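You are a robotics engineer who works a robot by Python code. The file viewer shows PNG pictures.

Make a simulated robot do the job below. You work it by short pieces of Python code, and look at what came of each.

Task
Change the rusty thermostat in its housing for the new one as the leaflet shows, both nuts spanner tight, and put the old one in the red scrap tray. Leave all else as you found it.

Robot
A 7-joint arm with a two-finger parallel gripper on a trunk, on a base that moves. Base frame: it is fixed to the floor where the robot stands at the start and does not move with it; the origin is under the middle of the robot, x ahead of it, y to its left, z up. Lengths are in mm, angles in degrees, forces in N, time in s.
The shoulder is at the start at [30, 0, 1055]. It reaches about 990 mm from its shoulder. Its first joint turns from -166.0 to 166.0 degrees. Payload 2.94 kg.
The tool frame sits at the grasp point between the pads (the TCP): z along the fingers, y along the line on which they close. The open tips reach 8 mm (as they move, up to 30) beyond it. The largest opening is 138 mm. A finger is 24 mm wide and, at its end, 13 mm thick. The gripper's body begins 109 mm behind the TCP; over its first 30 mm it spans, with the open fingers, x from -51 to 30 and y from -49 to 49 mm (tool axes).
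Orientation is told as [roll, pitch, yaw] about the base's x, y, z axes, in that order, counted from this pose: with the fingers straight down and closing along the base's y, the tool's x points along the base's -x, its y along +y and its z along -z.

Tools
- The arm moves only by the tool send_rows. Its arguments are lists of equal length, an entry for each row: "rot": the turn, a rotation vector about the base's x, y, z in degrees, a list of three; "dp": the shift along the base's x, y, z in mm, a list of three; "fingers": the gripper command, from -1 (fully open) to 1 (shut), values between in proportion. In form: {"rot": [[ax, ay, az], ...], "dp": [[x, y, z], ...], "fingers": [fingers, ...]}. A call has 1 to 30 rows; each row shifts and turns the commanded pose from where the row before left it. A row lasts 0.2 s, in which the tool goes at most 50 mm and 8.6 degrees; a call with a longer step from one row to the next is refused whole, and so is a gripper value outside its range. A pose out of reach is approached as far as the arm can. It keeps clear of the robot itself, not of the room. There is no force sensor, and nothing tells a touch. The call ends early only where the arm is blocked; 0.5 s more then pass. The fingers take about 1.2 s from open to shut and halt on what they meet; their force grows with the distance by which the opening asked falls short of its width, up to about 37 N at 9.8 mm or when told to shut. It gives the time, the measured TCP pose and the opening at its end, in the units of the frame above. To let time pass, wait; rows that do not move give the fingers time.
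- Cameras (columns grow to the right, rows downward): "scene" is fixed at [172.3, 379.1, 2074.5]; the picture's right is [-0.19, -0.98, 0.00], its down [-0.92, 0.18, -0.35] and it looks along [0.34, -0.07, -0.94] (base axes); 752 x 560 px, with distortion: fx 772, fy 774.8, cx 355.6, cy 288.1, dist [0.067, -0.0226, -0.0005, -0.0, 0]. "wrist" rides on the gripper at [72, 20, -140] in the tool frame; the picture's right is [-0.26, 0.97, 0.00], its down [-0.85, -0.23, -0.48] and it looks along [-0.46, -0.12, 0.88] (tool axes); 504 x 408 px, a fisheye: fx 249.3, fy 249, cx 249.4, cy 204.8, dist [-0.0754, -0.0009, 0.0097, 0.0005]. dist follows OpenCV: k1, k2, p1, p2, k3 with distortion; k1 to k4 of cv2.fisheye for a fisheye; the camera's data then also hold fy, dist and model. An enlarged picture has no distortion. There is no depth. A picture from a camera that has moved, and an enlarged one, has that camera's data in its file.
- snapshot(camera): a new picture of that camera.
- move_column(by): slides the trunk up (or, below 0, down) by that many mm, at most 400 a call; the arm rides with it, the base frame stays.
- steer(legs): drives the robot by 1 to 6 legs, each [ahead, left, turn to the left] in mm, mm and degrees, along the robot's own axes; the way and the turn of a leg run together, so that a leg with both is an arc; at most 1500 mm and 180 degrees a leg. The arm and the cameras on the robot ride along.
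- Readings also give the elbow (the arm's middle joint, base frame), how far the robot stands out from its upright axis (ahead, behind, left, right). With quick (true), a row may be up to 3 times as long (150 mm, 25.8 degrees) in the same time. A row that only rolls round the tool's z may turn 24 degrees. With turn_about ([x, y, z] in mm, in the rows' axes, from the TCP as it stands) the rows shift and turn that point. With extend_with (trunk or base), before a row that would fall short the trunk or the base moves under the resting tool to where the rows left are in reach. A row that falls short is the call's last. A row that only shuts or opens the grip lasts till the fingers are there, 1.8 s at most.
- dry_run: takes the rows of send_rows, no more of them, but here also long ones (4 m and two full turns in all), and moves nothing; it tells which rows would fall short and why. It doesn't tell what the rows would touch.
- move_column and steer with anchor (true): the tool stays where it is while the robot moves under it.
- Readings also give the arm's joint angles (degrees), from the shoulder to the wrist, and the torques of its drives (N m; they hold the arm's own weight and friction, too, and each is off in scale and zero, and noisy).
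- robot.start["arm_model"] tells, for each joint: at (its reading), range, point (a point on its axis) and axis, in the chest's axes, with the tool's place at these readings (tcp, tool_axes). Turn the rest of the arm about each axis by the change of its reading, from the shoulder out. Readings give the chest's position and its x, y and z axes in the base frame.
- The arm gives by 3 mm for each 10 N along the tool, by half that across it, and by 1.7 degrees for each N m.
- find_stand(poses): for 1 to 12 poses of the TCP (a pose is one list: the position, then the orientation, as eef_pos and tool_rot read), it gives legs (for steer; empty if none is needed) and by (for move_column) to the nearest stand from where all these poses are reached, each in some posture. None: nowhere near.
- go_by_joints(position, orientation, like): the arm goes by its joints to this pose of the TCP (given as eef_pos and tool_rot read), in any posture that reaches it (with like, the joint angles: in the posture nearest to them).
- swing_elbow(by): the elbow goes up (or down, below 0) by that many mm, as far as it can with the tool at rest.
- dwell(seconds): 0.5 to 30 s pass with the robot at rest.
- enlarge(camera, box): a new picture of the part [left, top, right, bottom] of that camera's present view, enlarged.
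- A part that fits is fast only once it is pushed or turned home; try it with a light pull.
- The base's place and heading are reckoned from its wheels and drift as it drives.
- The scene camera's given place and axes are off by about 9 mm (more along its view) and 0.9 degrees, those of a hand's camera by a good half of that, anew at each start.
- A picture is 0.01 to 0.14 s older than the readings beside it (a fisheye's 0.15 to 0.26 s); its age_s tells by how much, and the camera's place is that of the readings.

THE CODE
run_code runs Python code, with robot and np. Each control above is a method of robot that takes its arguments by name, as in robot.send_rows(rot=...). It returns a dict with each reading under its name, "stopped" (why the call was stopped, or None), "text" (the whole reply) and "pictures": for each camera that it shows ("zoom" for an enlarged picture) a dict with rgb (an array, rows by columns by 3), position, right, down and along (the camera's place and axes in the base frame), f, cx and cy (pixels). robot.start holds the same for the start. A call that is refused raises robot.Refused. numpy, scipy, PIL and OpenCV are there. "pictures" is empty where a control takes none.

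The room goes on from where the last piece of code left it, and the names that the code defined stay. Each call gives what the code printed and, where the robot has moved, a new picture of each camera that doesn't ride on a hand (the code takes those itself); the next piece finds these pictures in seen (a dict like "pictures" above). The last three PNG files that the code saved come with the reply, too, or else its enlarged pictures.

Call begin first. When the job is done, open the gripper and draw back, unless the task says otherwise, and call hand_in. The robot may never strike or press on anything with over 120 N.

Request:
begin()

```text
The code runs in /workdir/runs/start0.
t: 0.0
eef_pos: [258.9, 341.6, 1014.4]
tool_rot: [0.0, 0.0, 0.0]
opening: 137.9
joint angles: [-42.5, 7.8, 14.9, 108.0, -2.2, 64.5, 58.2]
joint torques: [-0.2, -10.76, 0.46, -7.99, 0.1, 0.0, 0.02]
elbow: [86.7, 62.1, 1406.2]
trunk travel left (down, up): [-275.0, 179.0]
robot x, y, heading: [-2.6, 4.0, 0.0]
stands out: [310.0, 283.0, 435.0, 283.0]
chest position: [0.3, -0.2, 1054.5]
chest axes: [[1.0, 0.0, 0.0], [0.0, 1.0, 0.0], [0.0, 0.0, 1.0]]
at 0 s; pictures: scene
```

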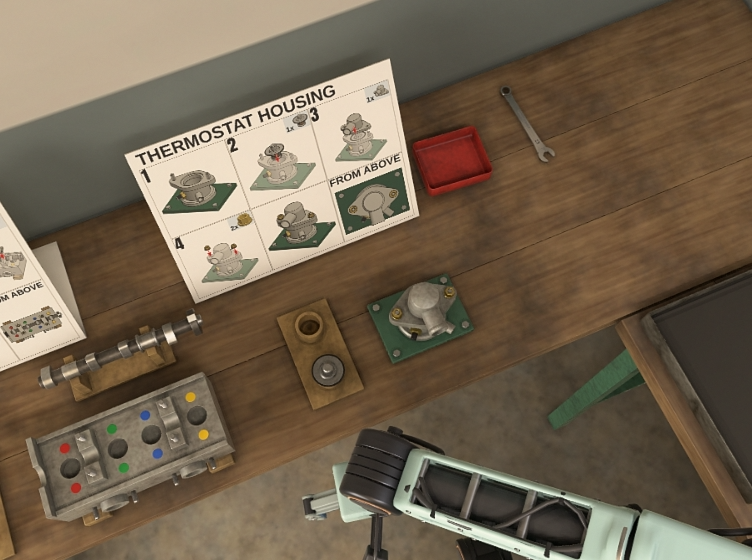

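```python
from PIL import Image
import json
print({k:v for k,v in robot.start.items() if k not in ('pictures','text')})
print({k:{kk:vv for kk,vv in v.items() if kk!='rgb'} for k,v in robot.start['pictures'].items()})
def save(p,name):
    Image.fromarray(np.asarray(p['rgb']).astype(np.uint8)).save(name)
r=robot.enlarge(camera='scene',box=[120,50,430,310]); save(r['pictures']['zoom'],'a.png')
r=robot.enlarge(camera='scene',box=[355,255,485,375]); save(r['pictures']['zoom'],'b.png')
r=robot.enlarge(camera='scene',box=[260,290,390,415]); save(r['pictures']['zoom'],'c.png')
print(r['pictures']['zoom']['rgb'].shape)
```

```text
{'stopped': None, 't': 0.0, 'eef_pos': [258.9, 341.6, 1014.4], 'tool_rot': [0.0, 0.0, 0.0], 'opening': 137.9, 'joint angles': [-42.5, 7.8, 14.9, 108.0, -2.2, 64.5, 58.2], 'joint torques': [-0.2, -10.76, 0.46, -7.99, 0.1, 0.0, 0.02], 'elbow': [86.7, 62.1, 1406.2], 'trunk travel left (down, up)': [-275.0, 179.0], 'robot x, y, heading': [-2.6, 4.0, 0.0], 'stands out': [310.0, 283.0, 435.0, 283.0], 'chest position': [0.3, -0.2, 1054.5], 'chest axes': [[1.0, 0.0, 0.0], [0.0, 1.0, 0.0], [0.0, 0.0, 1.0]], 'arm_model': {'at': [-42.49, 7.75, 14.93, 108.03, -2.21, 64.49, 58.24], 'range': [[-164.0, 164.0], [-84.0, 118.0], [-147.0, 147.0], [2.0, 147.0], [-164.0, 164.0], [-115.0, 115.0], [-172.0, 172.0]], 'point': [[30.0, 0.0, -140.0], [30.0, 0.0, 0.0], [40.7, 9.8, 107.0], [84.0, 61.4, 352.3], [146.1, 159.2, 334.9], [259.1, 341.8, 232.4], [259.1, 341.8, 162.4]], 'axis': [[0.0, 0.0, -1.0], [-0.6755, 0.7374, 0.0], [0.0995, 0.0911, 0.9909], [-0.8409, 0.5401, 0.0348], [0.475, 0.7674, -0.4306], [-0.8503, 0.5263, 0.0], [0.0001, 0.0, -1.0]], 'slides': [False, False, False, False, False, False, False], 'tcp': [259.2, 341.8, -39.6], 'tool_axes': [[-1.0, 0.0, -0.0001], [0.0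, 1.0, 0.0], [0.0001, 0.0, -1.0]]}}
{'scene': {'position': array([ 172.3,  379.1, 2074.5]), 'right': array([-0.1879, -0.9822,  0.    ]), 'down': array([-0.9209,  0.1761, -0.3479]), 'along': array([ 0.3417, -0.0653, -0.9375]), 'f': 772.0, 'cx': 355.6, 'cy': 288.1, 'fy': 774.8, 'dist': array([ 0.067 , -0.0226, -0.0005, -0.    ,  0.    ]), 'model': 'radial', 'age_s': 0.103}, 'wrist': {'position': array([ 187.7,  360.8, 1155.5]), 'right': array([2.622e-01, 9.650e-01, 1.000e-04]), 'down': array([ 0.849 , -0.2308,  0.4753]), 'along': array([ 0.4587, -0.1245, -0.8798]), 'f': 249.3, 'cx': 249.4, 'cy': 204.8, 'fy': 249.0, 'dist': array([-0.0754, -0.0009,  0.0097,  0.0005]), 'model': 'fisheye', 'age_s': 0.214}}
(561, 752, 3)
at 0 s; pictures: a.png, b.png, c.png
```

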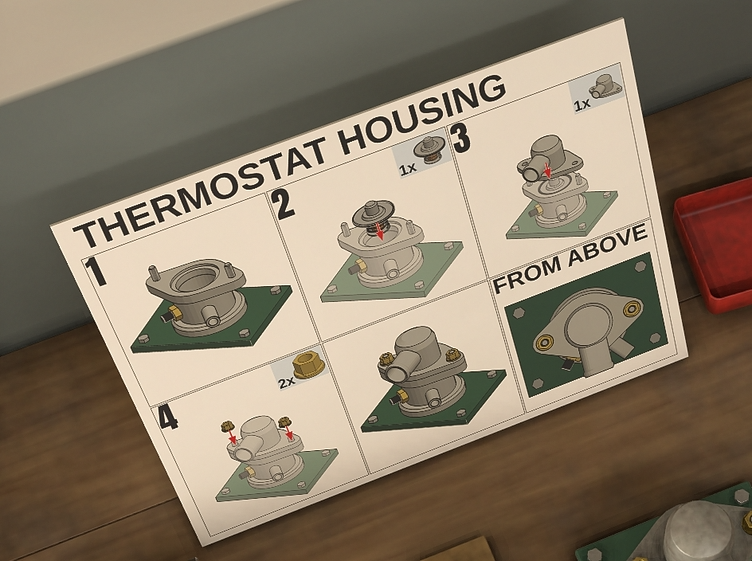

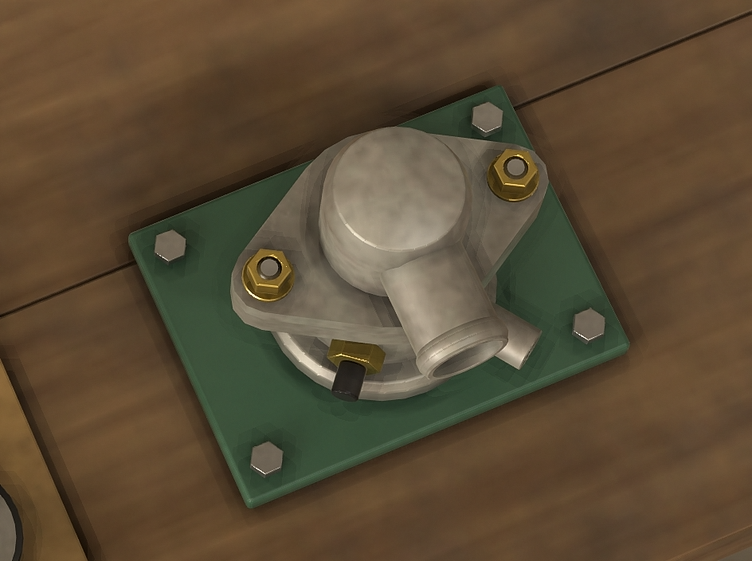

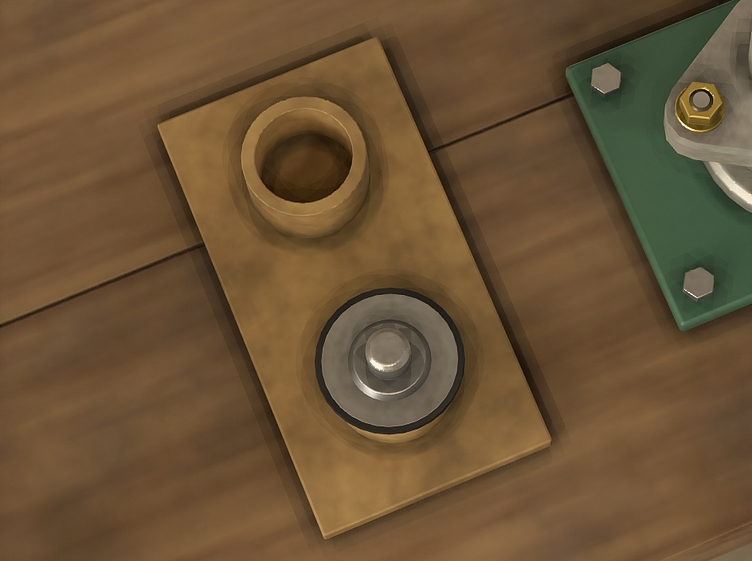

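```python
r=robot.enlarge(camera='scene',box=[220,70,420,220]); save(r['pictures']['zoom'],'a.png')
r=robot.enlarge(camera='scene',box=[250,150,420,280]); save(r['pictures']['zoom'],'b.png')
r=robot.enlarge(camera='scene',box=[465,70,595,170]); save(r['pictures']['zoom'],'c.png')
print({k:v for k,v in r['pictures']['zoom'].items() if k!='rgb'})
```

```text
{'position': array([ 172.3,  379.1, 2074.5]), 'right': array([-0.1879, -0.9822,  0.    ]), 'down': array([-0.9209,  0.1761, -0.3479]), 'along': array([ 0.3417, -0.0653, -0.9375]), 'f': 4367.7, 'cx': -603.6, 'cy': 1221.1, 'age_s': 0.103}
at 0 s; pictures: a.png, b.png, c.png
```

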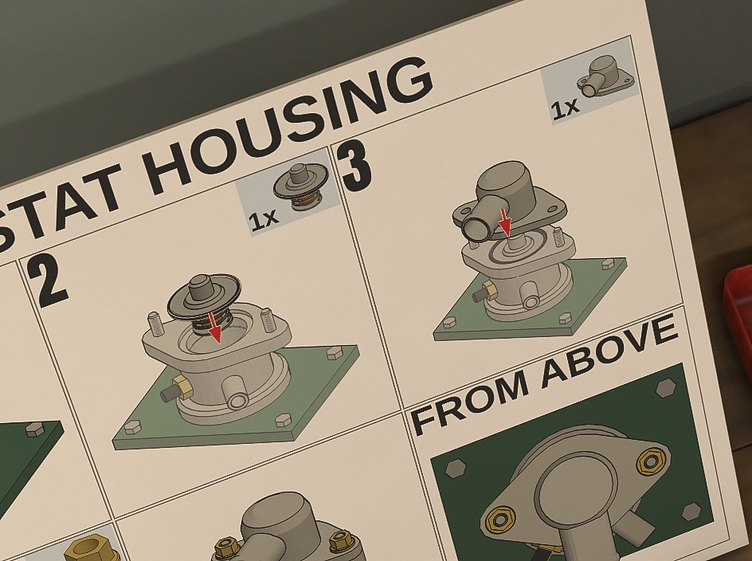

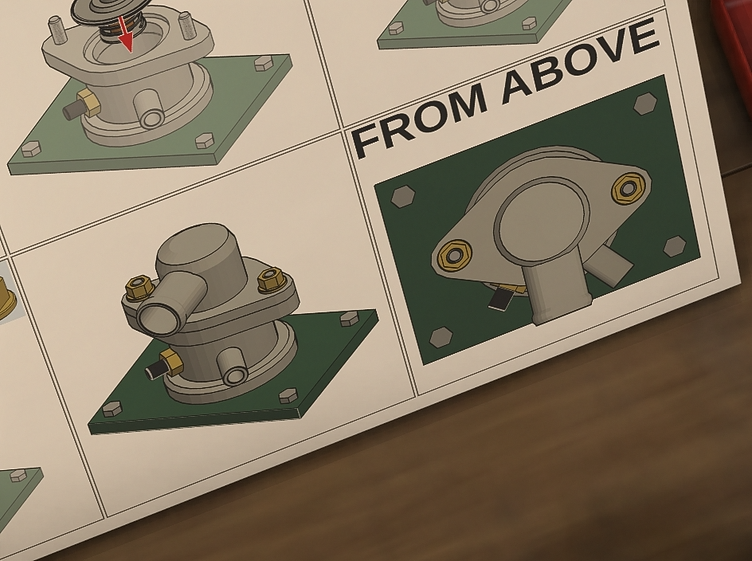

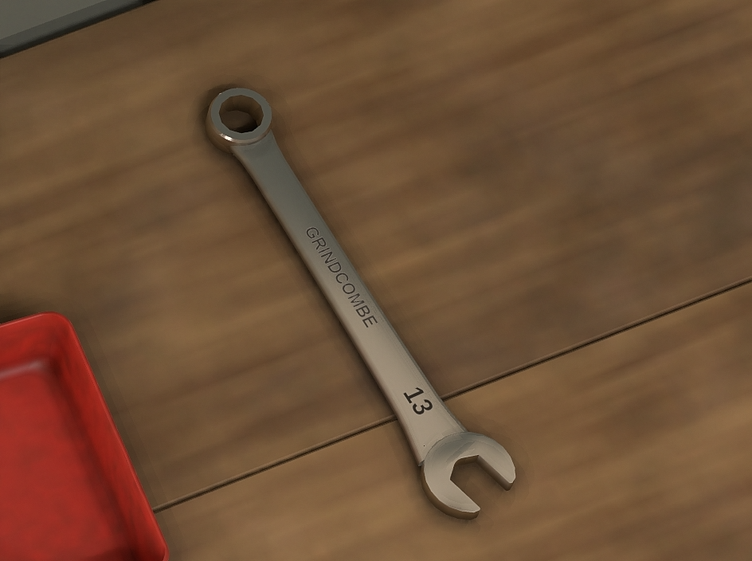

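```python
r=robot.enlarge(camera='scene',box=[150,190,280,300]); save(r['pictures']['zoom'],'a.png')
r=robot.enlarge(camera='scene',box=[230,100,330,200]); save(r['pictures']['zoom'],'b.png')
r=robot.snapshot(camera='wrist'); save(r['pictures']['wrist'],'c.png')
```

```text
at 0 s; pictures: a.png, b.png, c.png
```

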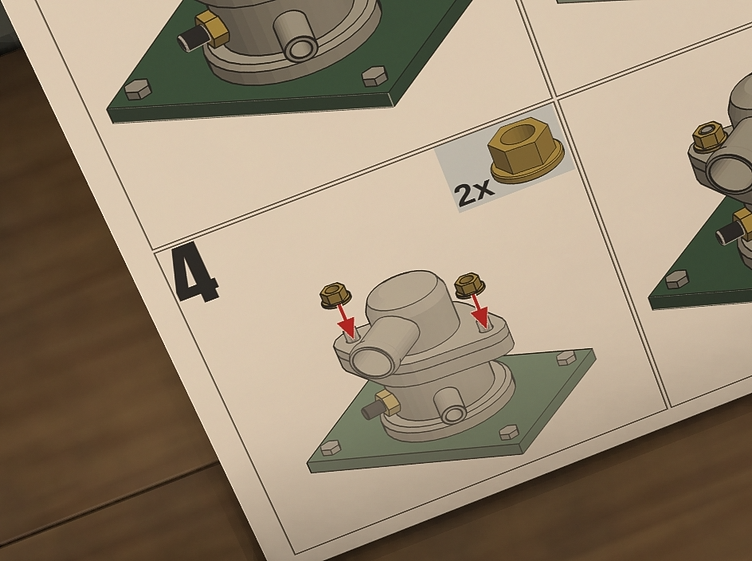

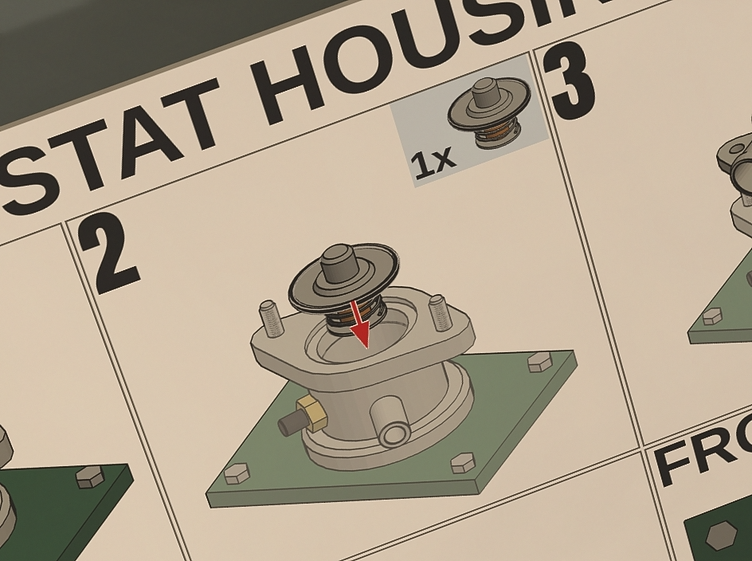

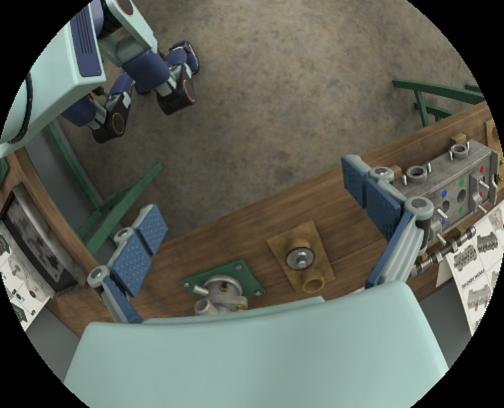

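```python
import cv2
from scipy.spatial.transform import Rotation as Rot
from scipy.optimize import least_squares
np.set_printoptions(precision=2,suppress=True,linewidth=150)
def camR(p): return np.array([p['right'],p['down'],p['along']],float).T
def ray(p,u,v):
    fx=p['f']; fy=p.get('fy',fx)
    K=np.array([[fx,0,p['cx']],[0,fy,p['cy']],[0,0,1.]])
    m=p.get('model')
    pt=np.array([[[u,v]]],float)
    if m=='fisheye': x=cv2.fisheye.undistortPoints(pt,K,np.array(p['dist'],float))[0,0]
    elif m=='radial': x=cv2.undistortPoints(pt,K,np.array(p['dist'],float))[0,0]
    else: x=[(u-p['cx'])/fx,(v-p['cy'])/fy]
    d=camR(p)@np.array([x[0],x[1],1.]); return np.array(p['position'],float),d/np.linalg.norm(d)
def onz(p,u,v,z):
    o,d=ray(p,u,v); return o+d*(z-o[2])/d[2]
def tri(rays):
    A=np.zeros((3,3));b=np.zeros(3)
    for o,d in rays:
        M=np.eye(3)-np.outer(d,d);A+=M;b+=M@o
    x=np.linalg.solve(A,b)
    return x,[np.linalg.norm(np.cross(x-o,d)) for o,d in rays]
def proj(p,X):
    X=np.atleast_2d(np.array(X,float)); c=(X-p['position'])@camR(p)
    fx=p['f']; fy=p.get('fy',fx); m=p.get('model')
    a=c[:,0]/c[:,2]; b=c[:,1]/c[:,2]; r=np.hypot(a,b)+1e-12
    if m=='fisheye':
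        th=np.arctan2(np.hypot(c[:,0],c[:,1]),c[:,2]);k=p['dist']
        s=th*(1+k[0]*th**2+k[1]*th**4+k[2]*th**6+k[3]*th**8)/(np.hypot(c[:,0],c[:,1])+1e-12)
        a=c[:,0]*s;b=c[:,1]*s
    elif m=='radial':
        k=p['dist'];s=1+k[0]*r**2+k[1]*r**4+k[4]*r**6
        a,b=a*s+2*k[2]*a*b+k[3]*(r*r+2*a*a), b*s+k[2]*(r*r+2*b*b)+2*k[3]*a*b
    return np.stack([fx*a+p['cx'],fy*b+p['cy']],1)
S=robot.start['pictures']['scene']; W=r['pictures']['wrist']
for n,a,b in [('thermo',(328,369),(301,258)),('cup',(309,324),(313,284)),('blockcorner',(314,408),(313,221)),('blockcorner2',(364,390),(267,240)),('plate',(393,362),(242,259)),('plate2',(473,329),(180,279))]:
    print(n,tri([ray(S,*a),ray(W,*b)]))
```

```text
thermo (array([498.38, 369.27, 814.11]), [np.float64(5.508046344058142), np.float64(5.508046344058179)])
cup (array([583.3 , 386.09, 810.32]), [np.float64(4.197452629611454), np.float64(4.197452629611385)])
blockcorner (array([442.75, 404.14, 787.8 ]), [np.float64(6.081735795624322), np.float64(6.08173579562443)])
blockcorner2 (array([459.26, 315.2 , 786.6 ]), [np.float64(5.3404556547285775), np.float64(5.340455654728438)])
plate (array([501.7 , 255.03, 773.71]), [np.float64(4.84985528123237), np.float64(4.849855281232313)])
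plate2 (array([535.07,  99.61, 767.07]), [np.float64(1.364699246207553), np.float64(1.3646992462076402)])
at 0 s; pictures: none, as the robot has not moved
```

```python
for n,a,z in [('nutL',(399,315),840),('nutR',(451,292),840),('dome',(424,294),875),('tray',(453,161),775),('ring',(505,90),775),('open',(546,155),775),
 ('leaf BL',(197,302),770),('leaf BR',(419,216),770),('edge1',(290,432),770),('edge2',(618,320),770),('edge3',(60,550),770),('t2',(752,262),770),('t3',(730,520),770),('wall',(440,80),770),('wall2',(690,0),770)]:
    print(n,onz(S,*a,z))
```

```text
nutL [561.24 230.39 840.  ]
nutR [584.83 135.07 840.  ]
dome [578.09 186.52 875.  ]
tray [863.9   57.92 775.  ]
ring [997.75 -78.16 775.  ]
open [ 842.47 -118.39  775.  ]
leaf BL [675.04 571.35 770.  ]
leaf BR [765.89 145.28 770.  ]
edge1 [415.78 444.95 770.  ]
edge2 [ 502.1  -154.75  770.  ]
edge3 [303.35 829.65 770.  ]
t2 [ 562.72 -420.55  770.  ]
t3 [ 149.03 -224.63  770.  ]
wall [1048.32   40.7   770.  ]
wall2 [1134.13 -501.13  770.  ]
at 0 s; pictures: none, as the robot has not moved
```

```python
R0=np.diag([-1.,1,-1])
def Rof(rpy): return Rot.from_euler('xyz',rpy,degrees=True).as_matrix()@R0
def rpyof(R): return Rot.from_matrix(R@R0).as_euler('xyz',degrees=True)
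class St: pass
st=St(); st.last=robot.start; st.g=-1.0
st.p=np.array(robot.start['eef_pos'],float); st.R=Rof(robot.start['tool_rot'])   # commanded
def brief(r):
    print('t',r['t'],'pos',r['eef_pos'],'rot',r['tool_rot'],'open',r['opening'],'stopped',r['stopped'])
    print('   q',r['joint angles'],'tau',r['joint torques'])
def send(rot,dp,f,verbose=False,**kw):
    r=robot.send_rows(rot=[list(map(float,x)) for x in rot],dp=[list(map(float,x)) for x in dp],fingers=[float(x) for x in f],**kw)
    st.last=r; st.g=float(f[-1])
    if r['stopped']:
        print('STOPPED:',r['stopped']); st.p=np.array(r['eef_pos'],float); st.R=Rof(r['tool_rot'])
    else:
        ta=kw.get('turn_about')
        for a,d in zip(rot,dp):
            Q=Rot.from_rotvec(a,degrees=True).as_matrix()
            if ta is not None:
                ta=np.array(ta,float); st.p=st.p+ta-Q@ta; ta=Q@ta
            st.p=st.p+np.array(d,float); st.R=Q@st.R
    if verbose: brief(r)
    return r
def rows_to(p,R,step=35,astep=7,p0=None,Rs=None):
    p0=st.p if p0 is None else p0; Rs=st.R if Rs is None else Rs
    d=np.array(p,float)-p0; rv=Rot.from_matrix(R@Rs.T).as_rotvec(degrees=True)
    n=int(max(1,np.ceil(np.linalg.norm(d)/step),np.ceil(np.linalg.norm(rv)/astep)))
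    return [rv/n]*n,[d/n]*n
def goto(p=None,rpy=None,g=None,step=35,astep=7,verbose=True,R=None,**kw):
    p=st.p if p is None else p
    if R is None: R=st.R if rpy is None else Rof(rpy)
    g=st.g if g is None else g
    rot,dp=rows_to(p,R,step,astep)
    for i in range(0,len(rot),30):
        r=send(rot[i:i+30],dp[i:i+30],[g]*len(rot[i:i+30]),**kw)
        if r['stopped']: break
    if verbose: brief(r)
    return r
def dry(p,rpy):
    rot,dp=rows_to(p,Rof(rpy),200,40)
    r=robot.dry_run(rot=[list(map(float,x)) for x in rot],dp=[list(map(float,x)) for x in dp],fingers=[st.g]*len(rot)); print(r['text'])
def snap(name=None,cam='wrist'):
    r=robot.snapshot(camera=cam); p=r['pictures'][cam]
    p['tcp']=np.array(st.last['eef_pos'],float); p['Rt']=Rof(st.last['tool_rot'])
    if name: save(p,name)
    return p
def zoom(box,name=None,cam='wrist'):
    r=robot.enlarge(camera=cam,box=[int(round(b)) for b in box]); p=r['pictures']['zoom']
    p['tcp']=np.array(st.last['eef_pos'],float); p['Rt']=Rof(st.last['tool_rot'])
    if name: save(p,name)
    return p
dry([540,200,1000],[0,0,0])
print(robot.find_stand(poses=[[920,-98,800,0,0,0],[573,183,850,0,0,0],[498,369,850,0,0,0],[864,58,820,0,0,0]])['text'])
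r=goto([540,200,1000],[0,0,0])
print(r['text'])
w=snap('a.png')
```

```text
every row is in reach
legs: [[300.0, 150.0, 0.0], [0.0, 0.0, 15.0]]
by: -100.0
t 2.5 pos [541.3, 197.9, 1001.3] rot [0.0, 0.3, 0.2] open 137.9 stopped None
   q [-18.6, 29.3, 3.7, 79.2, -1.7, 71.7, 22.4] tau [-0.43, -17.51, 0.24, -7.84, 0.03, -0.05, 0.07]
t: 2.5
eef_pos: [541.3, 197.9, 1001.3]
tool_rot: [0.0, 0.3, 0.2]
opening: 137.9
joint angles: [-18.6, 29.3, 3.7, 79.2, -1.7, 71.7, 22.4]
joint torques: [-0.43, -17.51, 0.24, -7.84, 0.03, -0.05, 0.07]
elbow: [224.2, 64.9, 1353.1]
joints allow a turn about the tool's z of: [190.0, -230.0]
trunk travel left (down, up): [-275.0, 179.0]
robot x, y, heading: [-2.6, 4.0, 0.0]
stands out: [592.0, 283.0, 291.0, 283.0]
chest position: [0.1, -0.2, 1054.5]
chest axes: [[1.0, 0.0, 0.0003], [0.0, 1.0, 0.0], [-0.0003, 0.0, 1.0]]
at 2 s; pictures: scene, a.png
```

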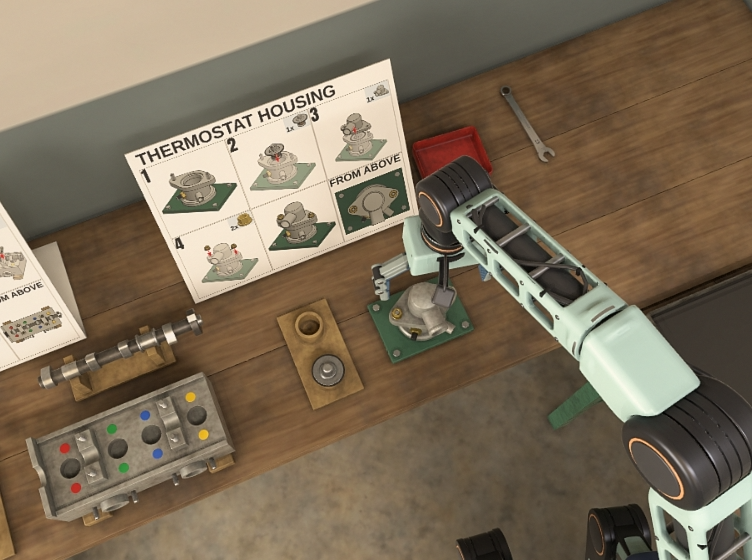

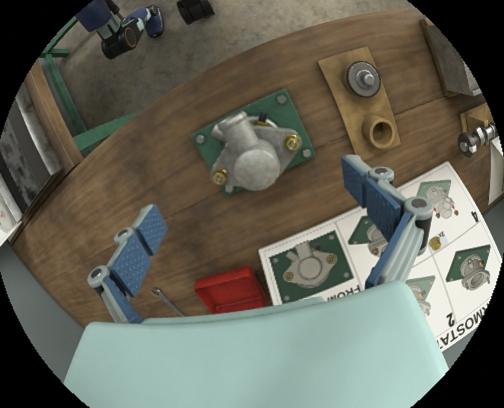

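```python
z=zoom([185,85,325,200],'a.png'); print({k:v for k,v in z.items() if k!='rgb'}, z['rgb'].shape)
z2=zoom([310,40,420,160],'b.png'); print({k:v for k,v in z2.items() if k!='rgb'})
print({k:v for k,v in w.items() if k!='rgb'})
```

```text
{'position': array([ 468.7,  217.5, 1141.2]), 'right': array([ 0.26,  0.97, -0.  ]), 'down': array([ 0.85, -0.23,  0.47]), 'along': array([ 0.46, -0.12, -0.88]), 'f': 777.3, 'cx': 230.1, 'cy': 476.4, 'age_s': 0.213, 'tcp': array([ 541.3,  197.9, 1001.3]), 'Rt': array([[-1.  , -0.  , -0.01],
       [-0.  ,  1.  , -0.  ],
       [ 0.01, -0.  , -1.  ]])} (504, 504, 3)
{'position': array([ 468.7,  217.5, 1141.2]), 'right': array([ 0.26,  0.97, -0.  ]), 'down': array([ 0.85, -0.23,  0.47]), 'along': array([ 0.46, -0.12, -0.88]), 'f': 531.0, 'cx': -127.1, 'cy': 603.0, 'age_s': 0.213, 'tcp': array([ 541.3,  197.9, 1001.3]), 'Rt': array([[-1.  , -0.  , -0.01],
       [-0.  ,  1.  , -0.  ],
       [ 0.01, -0.  , -1.  ]])}
{'position': array([ 468.7,  217.5, 1141.2]), 'right': array([ 0.26,  0.97, -0.  ]), 'down': array([ 0.85, -0.23,  0.47]), 'along': array([ 0.46, -0.12, -0.88]), 'f': 249.3, 'cx': 249.4, 'cy': 204.8, 'fy': 249.0, 'dist': array([-0.08, -0.  ,  0.01,  0.  ]), 'model': 'fisheye', 'age_s': 0.213, 'tcp': array([ 541.3,  197.9, 1001.3]), 'Rt': array([[-1.  , -0.  , -0.01],
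       [-0.  ,  1.  , -0.  ],
       [ 0.01, -0.  , -1.  ]])}
at 2 s; pictures: a.png, b.png
```

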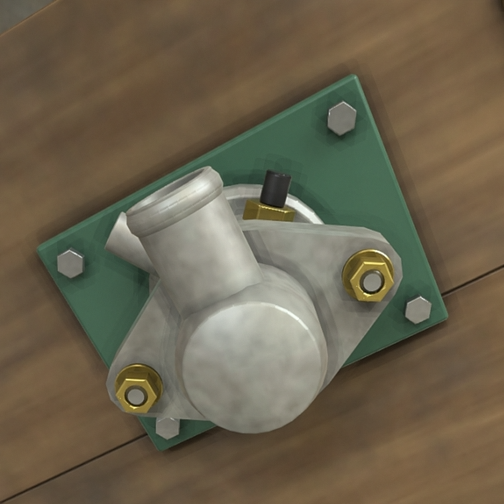

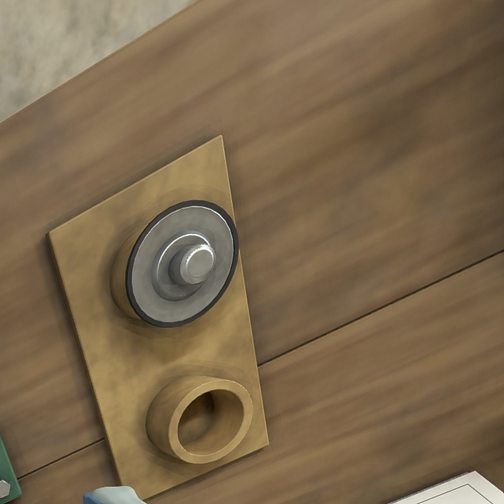

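```python
print(onz(S,549,420,0), onz(S,640,360,300))
for poses in ([[910,-100,800,0,0,-165]],[[910,-100,800,0,0,15]],[[864,58,830,0,0,0]]):
    print(robot.find_stand(poses=poses)['text'])
dry([910,-100,800],[0,0,0])
dry([864,58,830],[0,0,0])
r=goto([400,100,1100],[0,25,0])
w=snap('a.png')
```

```text
[ 461.64 -204.15    0.  ] [ 517.   -367.14  300.  ]
legs: [[300.0, 150.0, 0.0], [0.0, 0.0, 15.0]]
by: 0.0
legs: [[300.0, 150.0, 0.0], [0.0, 0.0, 15.0]]
by: 0.0
legs: [[300.0, 150.0, 0.0], [0.0, 0.0, 15.0]]
by: 0.0
would fall short: row 2, 3 (row 2: the arm is stretched; short by 74.0 mm and 0.0 degrees; no clear posture reaches the last pose from here; it does with the base 300.0 mm ahead and 0.0 to the left; with extend_with the robot looks for a place from which the rows are in reach)
would fall short: row 2 (row 2: the arm is stretched; short by 173.0 mm and 0.0 degrees; no clear posture reaches the last pose from here; it does with the base 200.0 mm ahead and 0.0 to the left; with extend_with the robot looks for a place from which the rows are in reach)
t 4.2 pos [399.6, 97.4, 1102.1] rot [0.3, 24.8, -0.2] open 137.9 stopped None
   q [-9.1, 18.0, 2.9, 83.7, 4.6, 102.5, 12.2] tau [-0.56, -13.84, 0.44, -7.83, 0.16, 0.78, 0.08]
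at 4 s; pictures: scene, a.png
```

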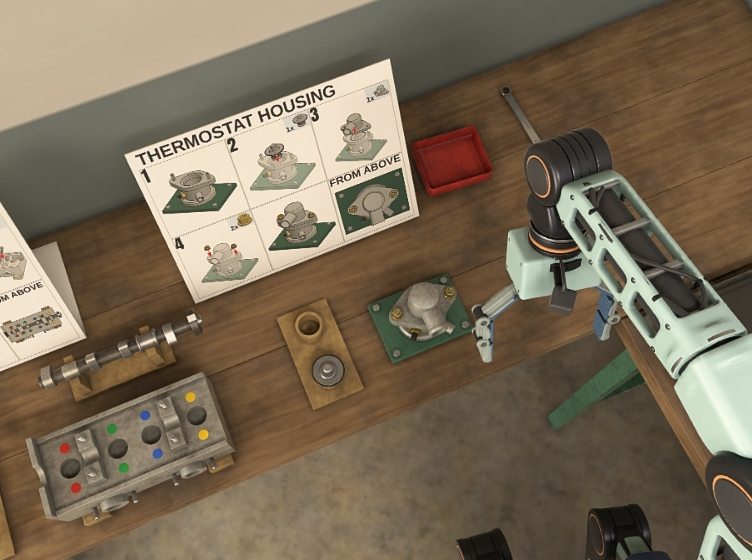

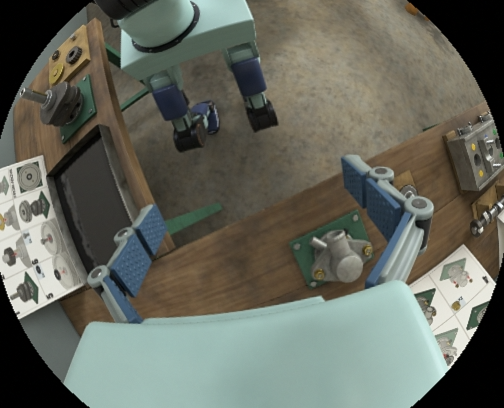

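```python
z=zoom([100,0,320,220],'a.png')
z2=zoom([420,420,752,560],'b.png',cam='scene')
S2=seen['scene']
print('kneeL',tri([ray(S2,483,548),ray(w,262,119)]))
print('kneeR',tri([ray(S2,615,525),ray(w,190,140)]))
print('tblcorner',tri([ray(S2,618,320),ray(w,176,250)]))
print('leg',tri([ray(S2,549,420),ray(w,221,208)]))
```

```text
kneeL (array([179.2 , 128.92, 500.11]), [np.float64(0.12801664833985174), np.float64(0.12801664833982748)])
kneeR (array([ 174.6 , -126.44,  486.31]), [np.float64(9.065930556064268), np.float64(9.065930556064192)])
tblcorner (array([ 490.51, -143.  ,  762.44]), [np.float64(18.15412116347317), np.float64(18.154121163473178)])
leg (array([ 426.99, -126.79,  259.4 ]), [np.float64(4.587050217859517), np.float64(4.587050217859362)])
at 4 s; pictures: a.png, b.png
```

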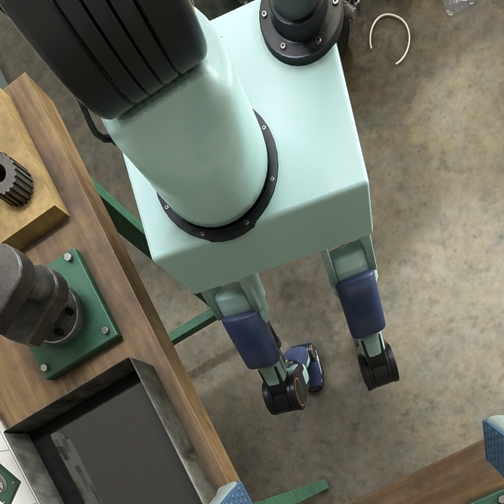

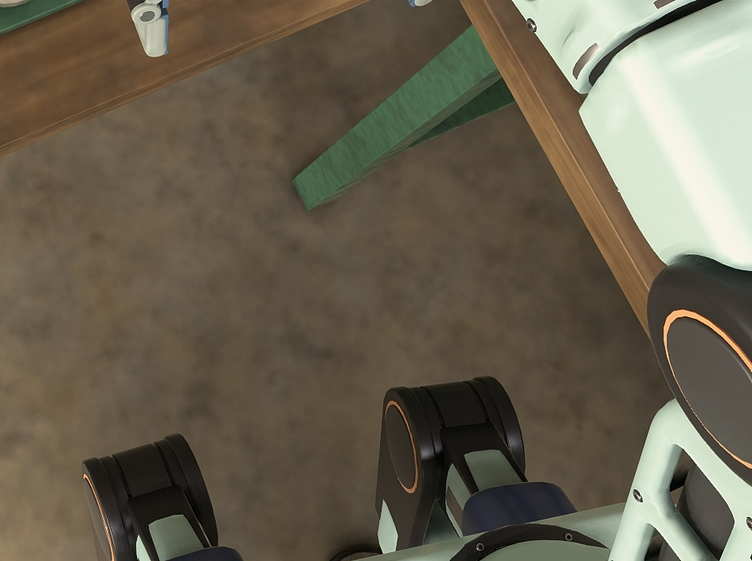

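```python
print(onz(z2,0,155,770),onz(z2,375,0,770))
H=np.array([573,183,800.])
def zoom_at(pw,X,half,name=None,cam='wrist'):
    u,v=proj(pw,X)[0]
    Wd,Hd=(504,408) if cam=='wrist' else (752,560)
    b=[max(0,u-half),max(0,v-half),min(Wd,u+half),min(Hd,v+half)]
    return zoom(b,name,cam)
views=[]
def take():
    w=snap(); zz=zoom_at(w,H,80)
    views.append(dict(w=w,z=zz,cmdp=st.p.copy(),cmdR=st.R.copy(),r=st.last))
    return w,zz
def mosaic(ims,name,cols=3,size=None):
    ims=[np.asarray(i).astype(np.uint8) for i in ims]
    if size: ims=[cv2.resize(i,size,interpolation=cv2.INTER_AREA) for i in ims]
    h=max(i.shape[0] for i in ims); w_=max(i.shape[1] for i in ims)
    rows=(len(ims)+cols-1)//cols
    M=np.zeros((rows*h,cols*w_,3),np.uint8)
    for k,i in enumerate(ims): M[(k//cols)*h:(k//cols)*h+i.shape[0],(k%cols)*w_:(k%cols)*w_+i.shape[1]]=i
    Image.fromarray(M).save(name)
for yaw in [0,50,100,150]:
    c,s=np.cos(np.radians(yaw)),np.sin(np.radians(yaw))
    r=goto([H[0]+20*c,H[1]+20*s,980],[0,0,yaw])
    if r['stopped']: break
    take()
mosaic([v['z']['rgb'] for v in views],'a.png',2)
for v in views:
    w=v['w']; print((w['position']-w['tcp'])@w['Rt'], np.round(w['Rt'].T@w['along'],4), np.round((w['position']-v['cmdp'])@v['cmdR'],2))
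```

```text
[419.03 220.83 770.  ] [481.96 -86.01 770.  ]
t 6.1 pos [592.7, 181.7, 981.2] rot [-0.1, 0.3, -0.1] open 137.9 stopped None
   q [-16.4, 37.8, 2.6, 68.7, -1.7, 73.9, 19.0] tau [0.34, -19.38, 0.68, -8.01, 0.19, -0.01, -0.04]
t 8.1 pos [585.6, 197.1, 981.7] rot [-0.1, 0.1, 50.2] open 137.9 stopped None
   q [-12.0, 37.8, 12.9, 69.2, -8.3, 73.9, -25.6] tau [0.27, -18.83, 1.54, -8.3, 0.04, 0.13, 0.01]
t 10.1 pos [569.5, 202.8, 981.2] rot [-0.1, 0.2, 100.0] open 137.9 stopped None
   q [-6.4, 36.5, 23.2, 73.5, -14.5, 72.6, -70.1] tau [0.03, -18.59, 1.95, -8.1, 0.13, 0.07, 0.07]
t 12.2 pos [557.2, 193.4, 983.8] rot [-0.1, 0.2, 150.1] open 137.9 stopped None
   q [1.5, 35.6, 34.0, 78.1, -20.1, 72.0, -116.5] tau [-0.55, -17.05, 2.98, -7.56, 0.07, 0.09, 0.06]
[  71.77   19.23 -139.86] [-0.46 -0.13  0.88] [  71.3   18.3 -141.4]
[  72.19   17.52 -141.11] [-0.46 -0.13  0.88] [  73.1    16.93 -142.9 ]
[  72.81   17.48 -140.38] [-0.46 -0.13  0.88] [  72.21   17.74 -141.8 ]
[  72.85   20.67 -140.78] [-0.46 -0.13  0.88] [  73.51   19.68 -144.8 ]
at 12 s; pictures: scene, a.png
```

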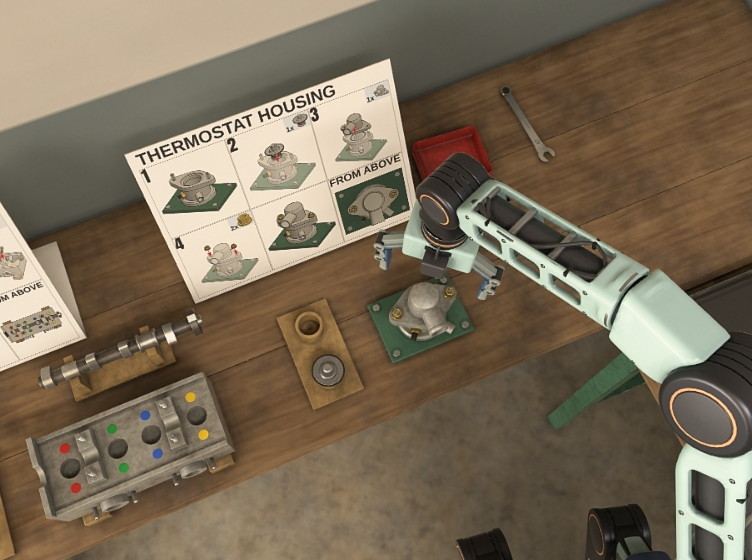

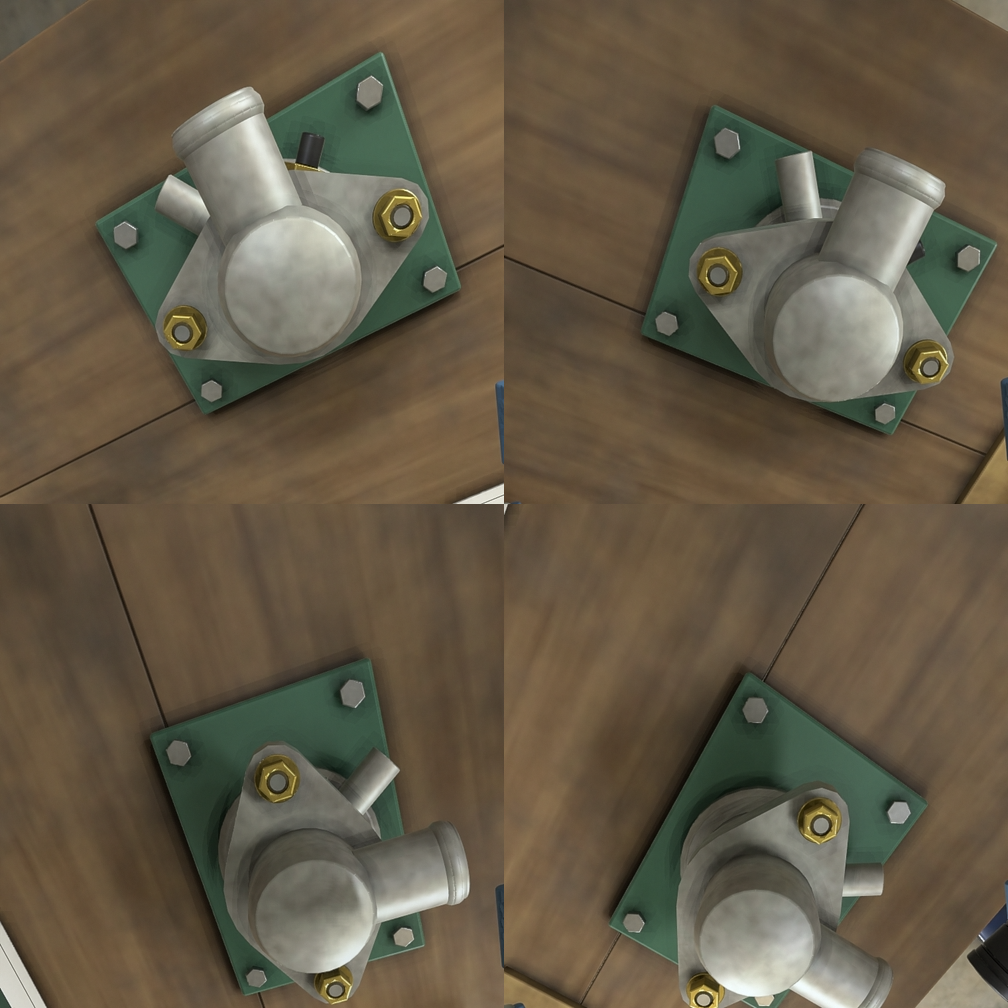

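```python
r=robot.snapshot(camera='wrist'); print(r['text']); print(r.keys()); print(r['pictures']['wrist']['position'])
for k in range(3):
    r=robot.dwell(seconds=1.0); st.last=r; brief(r); print(r['chest position'],r['chest axes'],r['robot x, y, heading'])
    w=snap(); print(w['position'],(w['position']-w['tcp'])@w['Rt'],repr(w['along'].tolist()))
print(st.p)
```

```text
taken
dict_keys(['stopped', 'text', 'taken', 'pictures'])
[ 609.5  139.2 1124.8]
t 13.2 pos [556.7, 193.3, 983.5] rot [-0.2, 0.1, 149.9] open 137.9 stopped None
   q [1.5, 35.6, 33.9, 78.2, -20.0, 72.0, -116.3] tau [-0.07, -17.3, 3.21, -7.71, 0.09, 0.01, 0.04]
[0.3, -0.2, 1054.5] [[1.0, 0.0, 0.0], [0.0, 1.0, 0.0], [0.0, 0.0, 1.0]] [-2.6, 4.0, 0.0]
[ 608.5  138.8 1123.3] [  72.39   20.68 -139.75] [-0.3296, 0.3397, -0.8809]
t 14.2 pos [556.7, 193.3, 983.4] rot [-0.2, 0.1, 149.9] open 137.9 stopped None
   q [1.5, 35.6, 33.9, 78.2, -20.0, 72.0, -116.3] tau [0.09, -17.57, 3.05, -7.72, 0.08, 0.01, 0.01]
[0.3, -0.2, 1054.5] [[1.0, 0.0, 0.0], [0.0, 1.0, 0.0], [0.0, 0.0, 1.0]] [-2.6, 4.0, 0.0]
[ 608.5  138.8 1123.3] [  72.39   20.68 -139.85] [-0.3297, 0.3397, -0.8809]
t 15.2 pos [556.7, 193.3, 983.5] rot [-0.2, 0.1, 149.9] open 137.9 stopped None
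   q [1.5, 35.6, 33.9, 78.2, -20.0, 72.0, -116.3] tau [-0.04, -17.52, 3.23, -7.76, 0.05, 0.0, 0.05]
[0.3, -0.2, 1054.5] [[1.0, 0.0, 0.0], [0.0, 1.0, 0.0], [0.0, 0.0, 1.0]] [-2.6, 4.0, 0.0]
[ 608.5  138.8 1123.3] [  72.39   20.68 -139.75] [-0.3297, 0.3397, -0.8808]
[555.68 193.   980.  ]
at 15 s; pictures: scene
```

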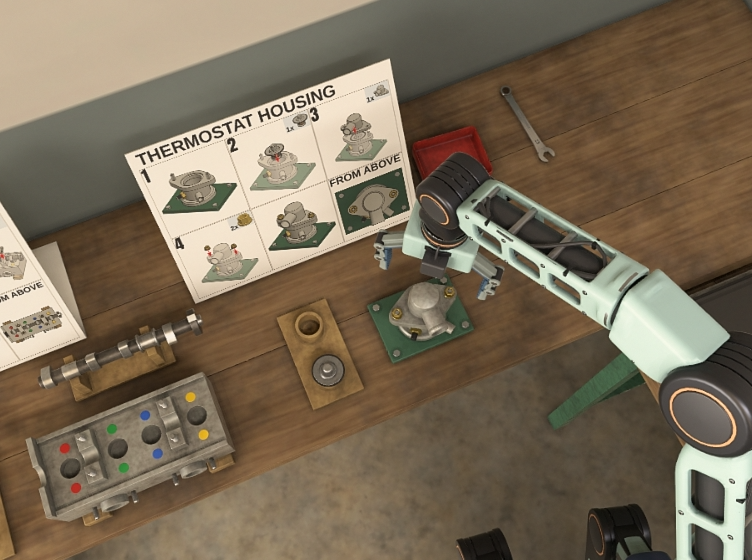

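```python
take()
def view(p,rpy):
    r=goto(p,rpy,verbose=False)
    if r['stopped']: raise Exception('stopped')
    st.last=robot.dwell(seconds=0.5)
    take(); print(np.round(st.p,1),rpy,st.last['eef_pos'],st.last['tool_rot'],st.last['joint angles'])
view([545,195,940],[0,0,150])
view([573,215,940],[0,0,90])
view([590,190,940],[0,0,20])
view([560,183,950],[0,-20,10])
view([600,183,950],[0,15,10])
view([573,200,950],[-20,0,0])
view([573,150,950],[20,0,0])
view([585,160,940],[0,0,-50])
view([570,155,940],[0,0,-100])
view([550,170,960],[0,0,-135])
view([560,170,1050],[0,0,-70])
view([560,170,1050],[0,0,0])
mosaic([v['z']['rgb'] for v in views[5:11]],'a.png',3)
mosaic([v['z']['rgb'] for v in views[11:]],'b.png',3)
```

```text
[545. 195. 940.] [0, 0, 150] [545.8, 194.5, 941.3] [-0.1, 0.1, 149.9] [1.6, 36.2, 33.3, 84.3, -20.9, 65.5, -114.7]
[573. 215. 940.] [0, 0, 90] [574.2, 215.0, 940.6] [-0.1, 0.0, 90.0] [-9.4, 39.4, 19.8, 74.7, -13.3, 68.2, -60.0]
[590. 190. 940.] [0, 0, 20] [591.9, 189.6, 941.6] [0.1, 0.0, 20.0] [-15.8, 39.4, 4.7, 72.4, -3.1, 68.3, 0.5]
[560. 183. 950.] [0, -20, 10] [561.3, 181.2, 951.9] [0.1, -19.7, 10.2] [-20.1, 21.3, 0.6, 103.1, -6.1, 36.2, 14.7]
[600. 183. 950.] [0, 15, 10] [600.4, 181.5, 951.5] [0.1, 15.0, 9.9] [-15.8, 55.9, 3.0, 42.0, -0.3, 96.9, 7.9]
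[573. 200. 950.] [-20, 0, 0] [573.7, 196.7, 952.7] [-20.1, -0.1, -0.2] [-31.8, 44.2, -6.5, 65.1, -13.5, 80.5, 30.3]
[573. 150. 950.] [20, 0, 0] [573.6, 150.5, 951.3] [20.2, 0.0, 0.2] [-0.6, 32.5, 7.5, 85.6, 18.3, 61.0, -2.1]
[585. 160. 940.] [0, 0, -50] [585.6, 158.7, 941.7] [-0.1, -0.1, -49.9] [-22.8, 37.3, -10.7, 76.6, 7.0, 66.8, 61.5]
[570. 155. 940.] [0, 0, -100] [569.7, 152.8, 941.1] [0.1, 0.1, -100.0] [-30.1, 35.5, -21.4, 81.5, 13.6, 65.4, 106.6]
[550. 170. 960.] [0, 0, -135] [550.4, 169.4, 963.2] [-0.2, 0.2, -135.0] [-37.6, 33.5, -29.2, 83.5, 17.2, 67.4, 140.9]
[ 560.  170. 1050.] [0, 0, -70] [561.8, 169.8, 1051.5] [0.1, 0.2, -70.0] [-28.1, 30.4, -16.7, 70.3, 8.5, 80.5, 82.1]
[ 560.  170. 1050.] [0, 0, 0] [561.6, 169.4, 1051.0] [0.0, -0.1, 0.1] [-19.8, 29.5, -3.3, 70.7, 1.6, 79.9, 16.6]
at 42 s; pictures: scene, a.png, b.png
```

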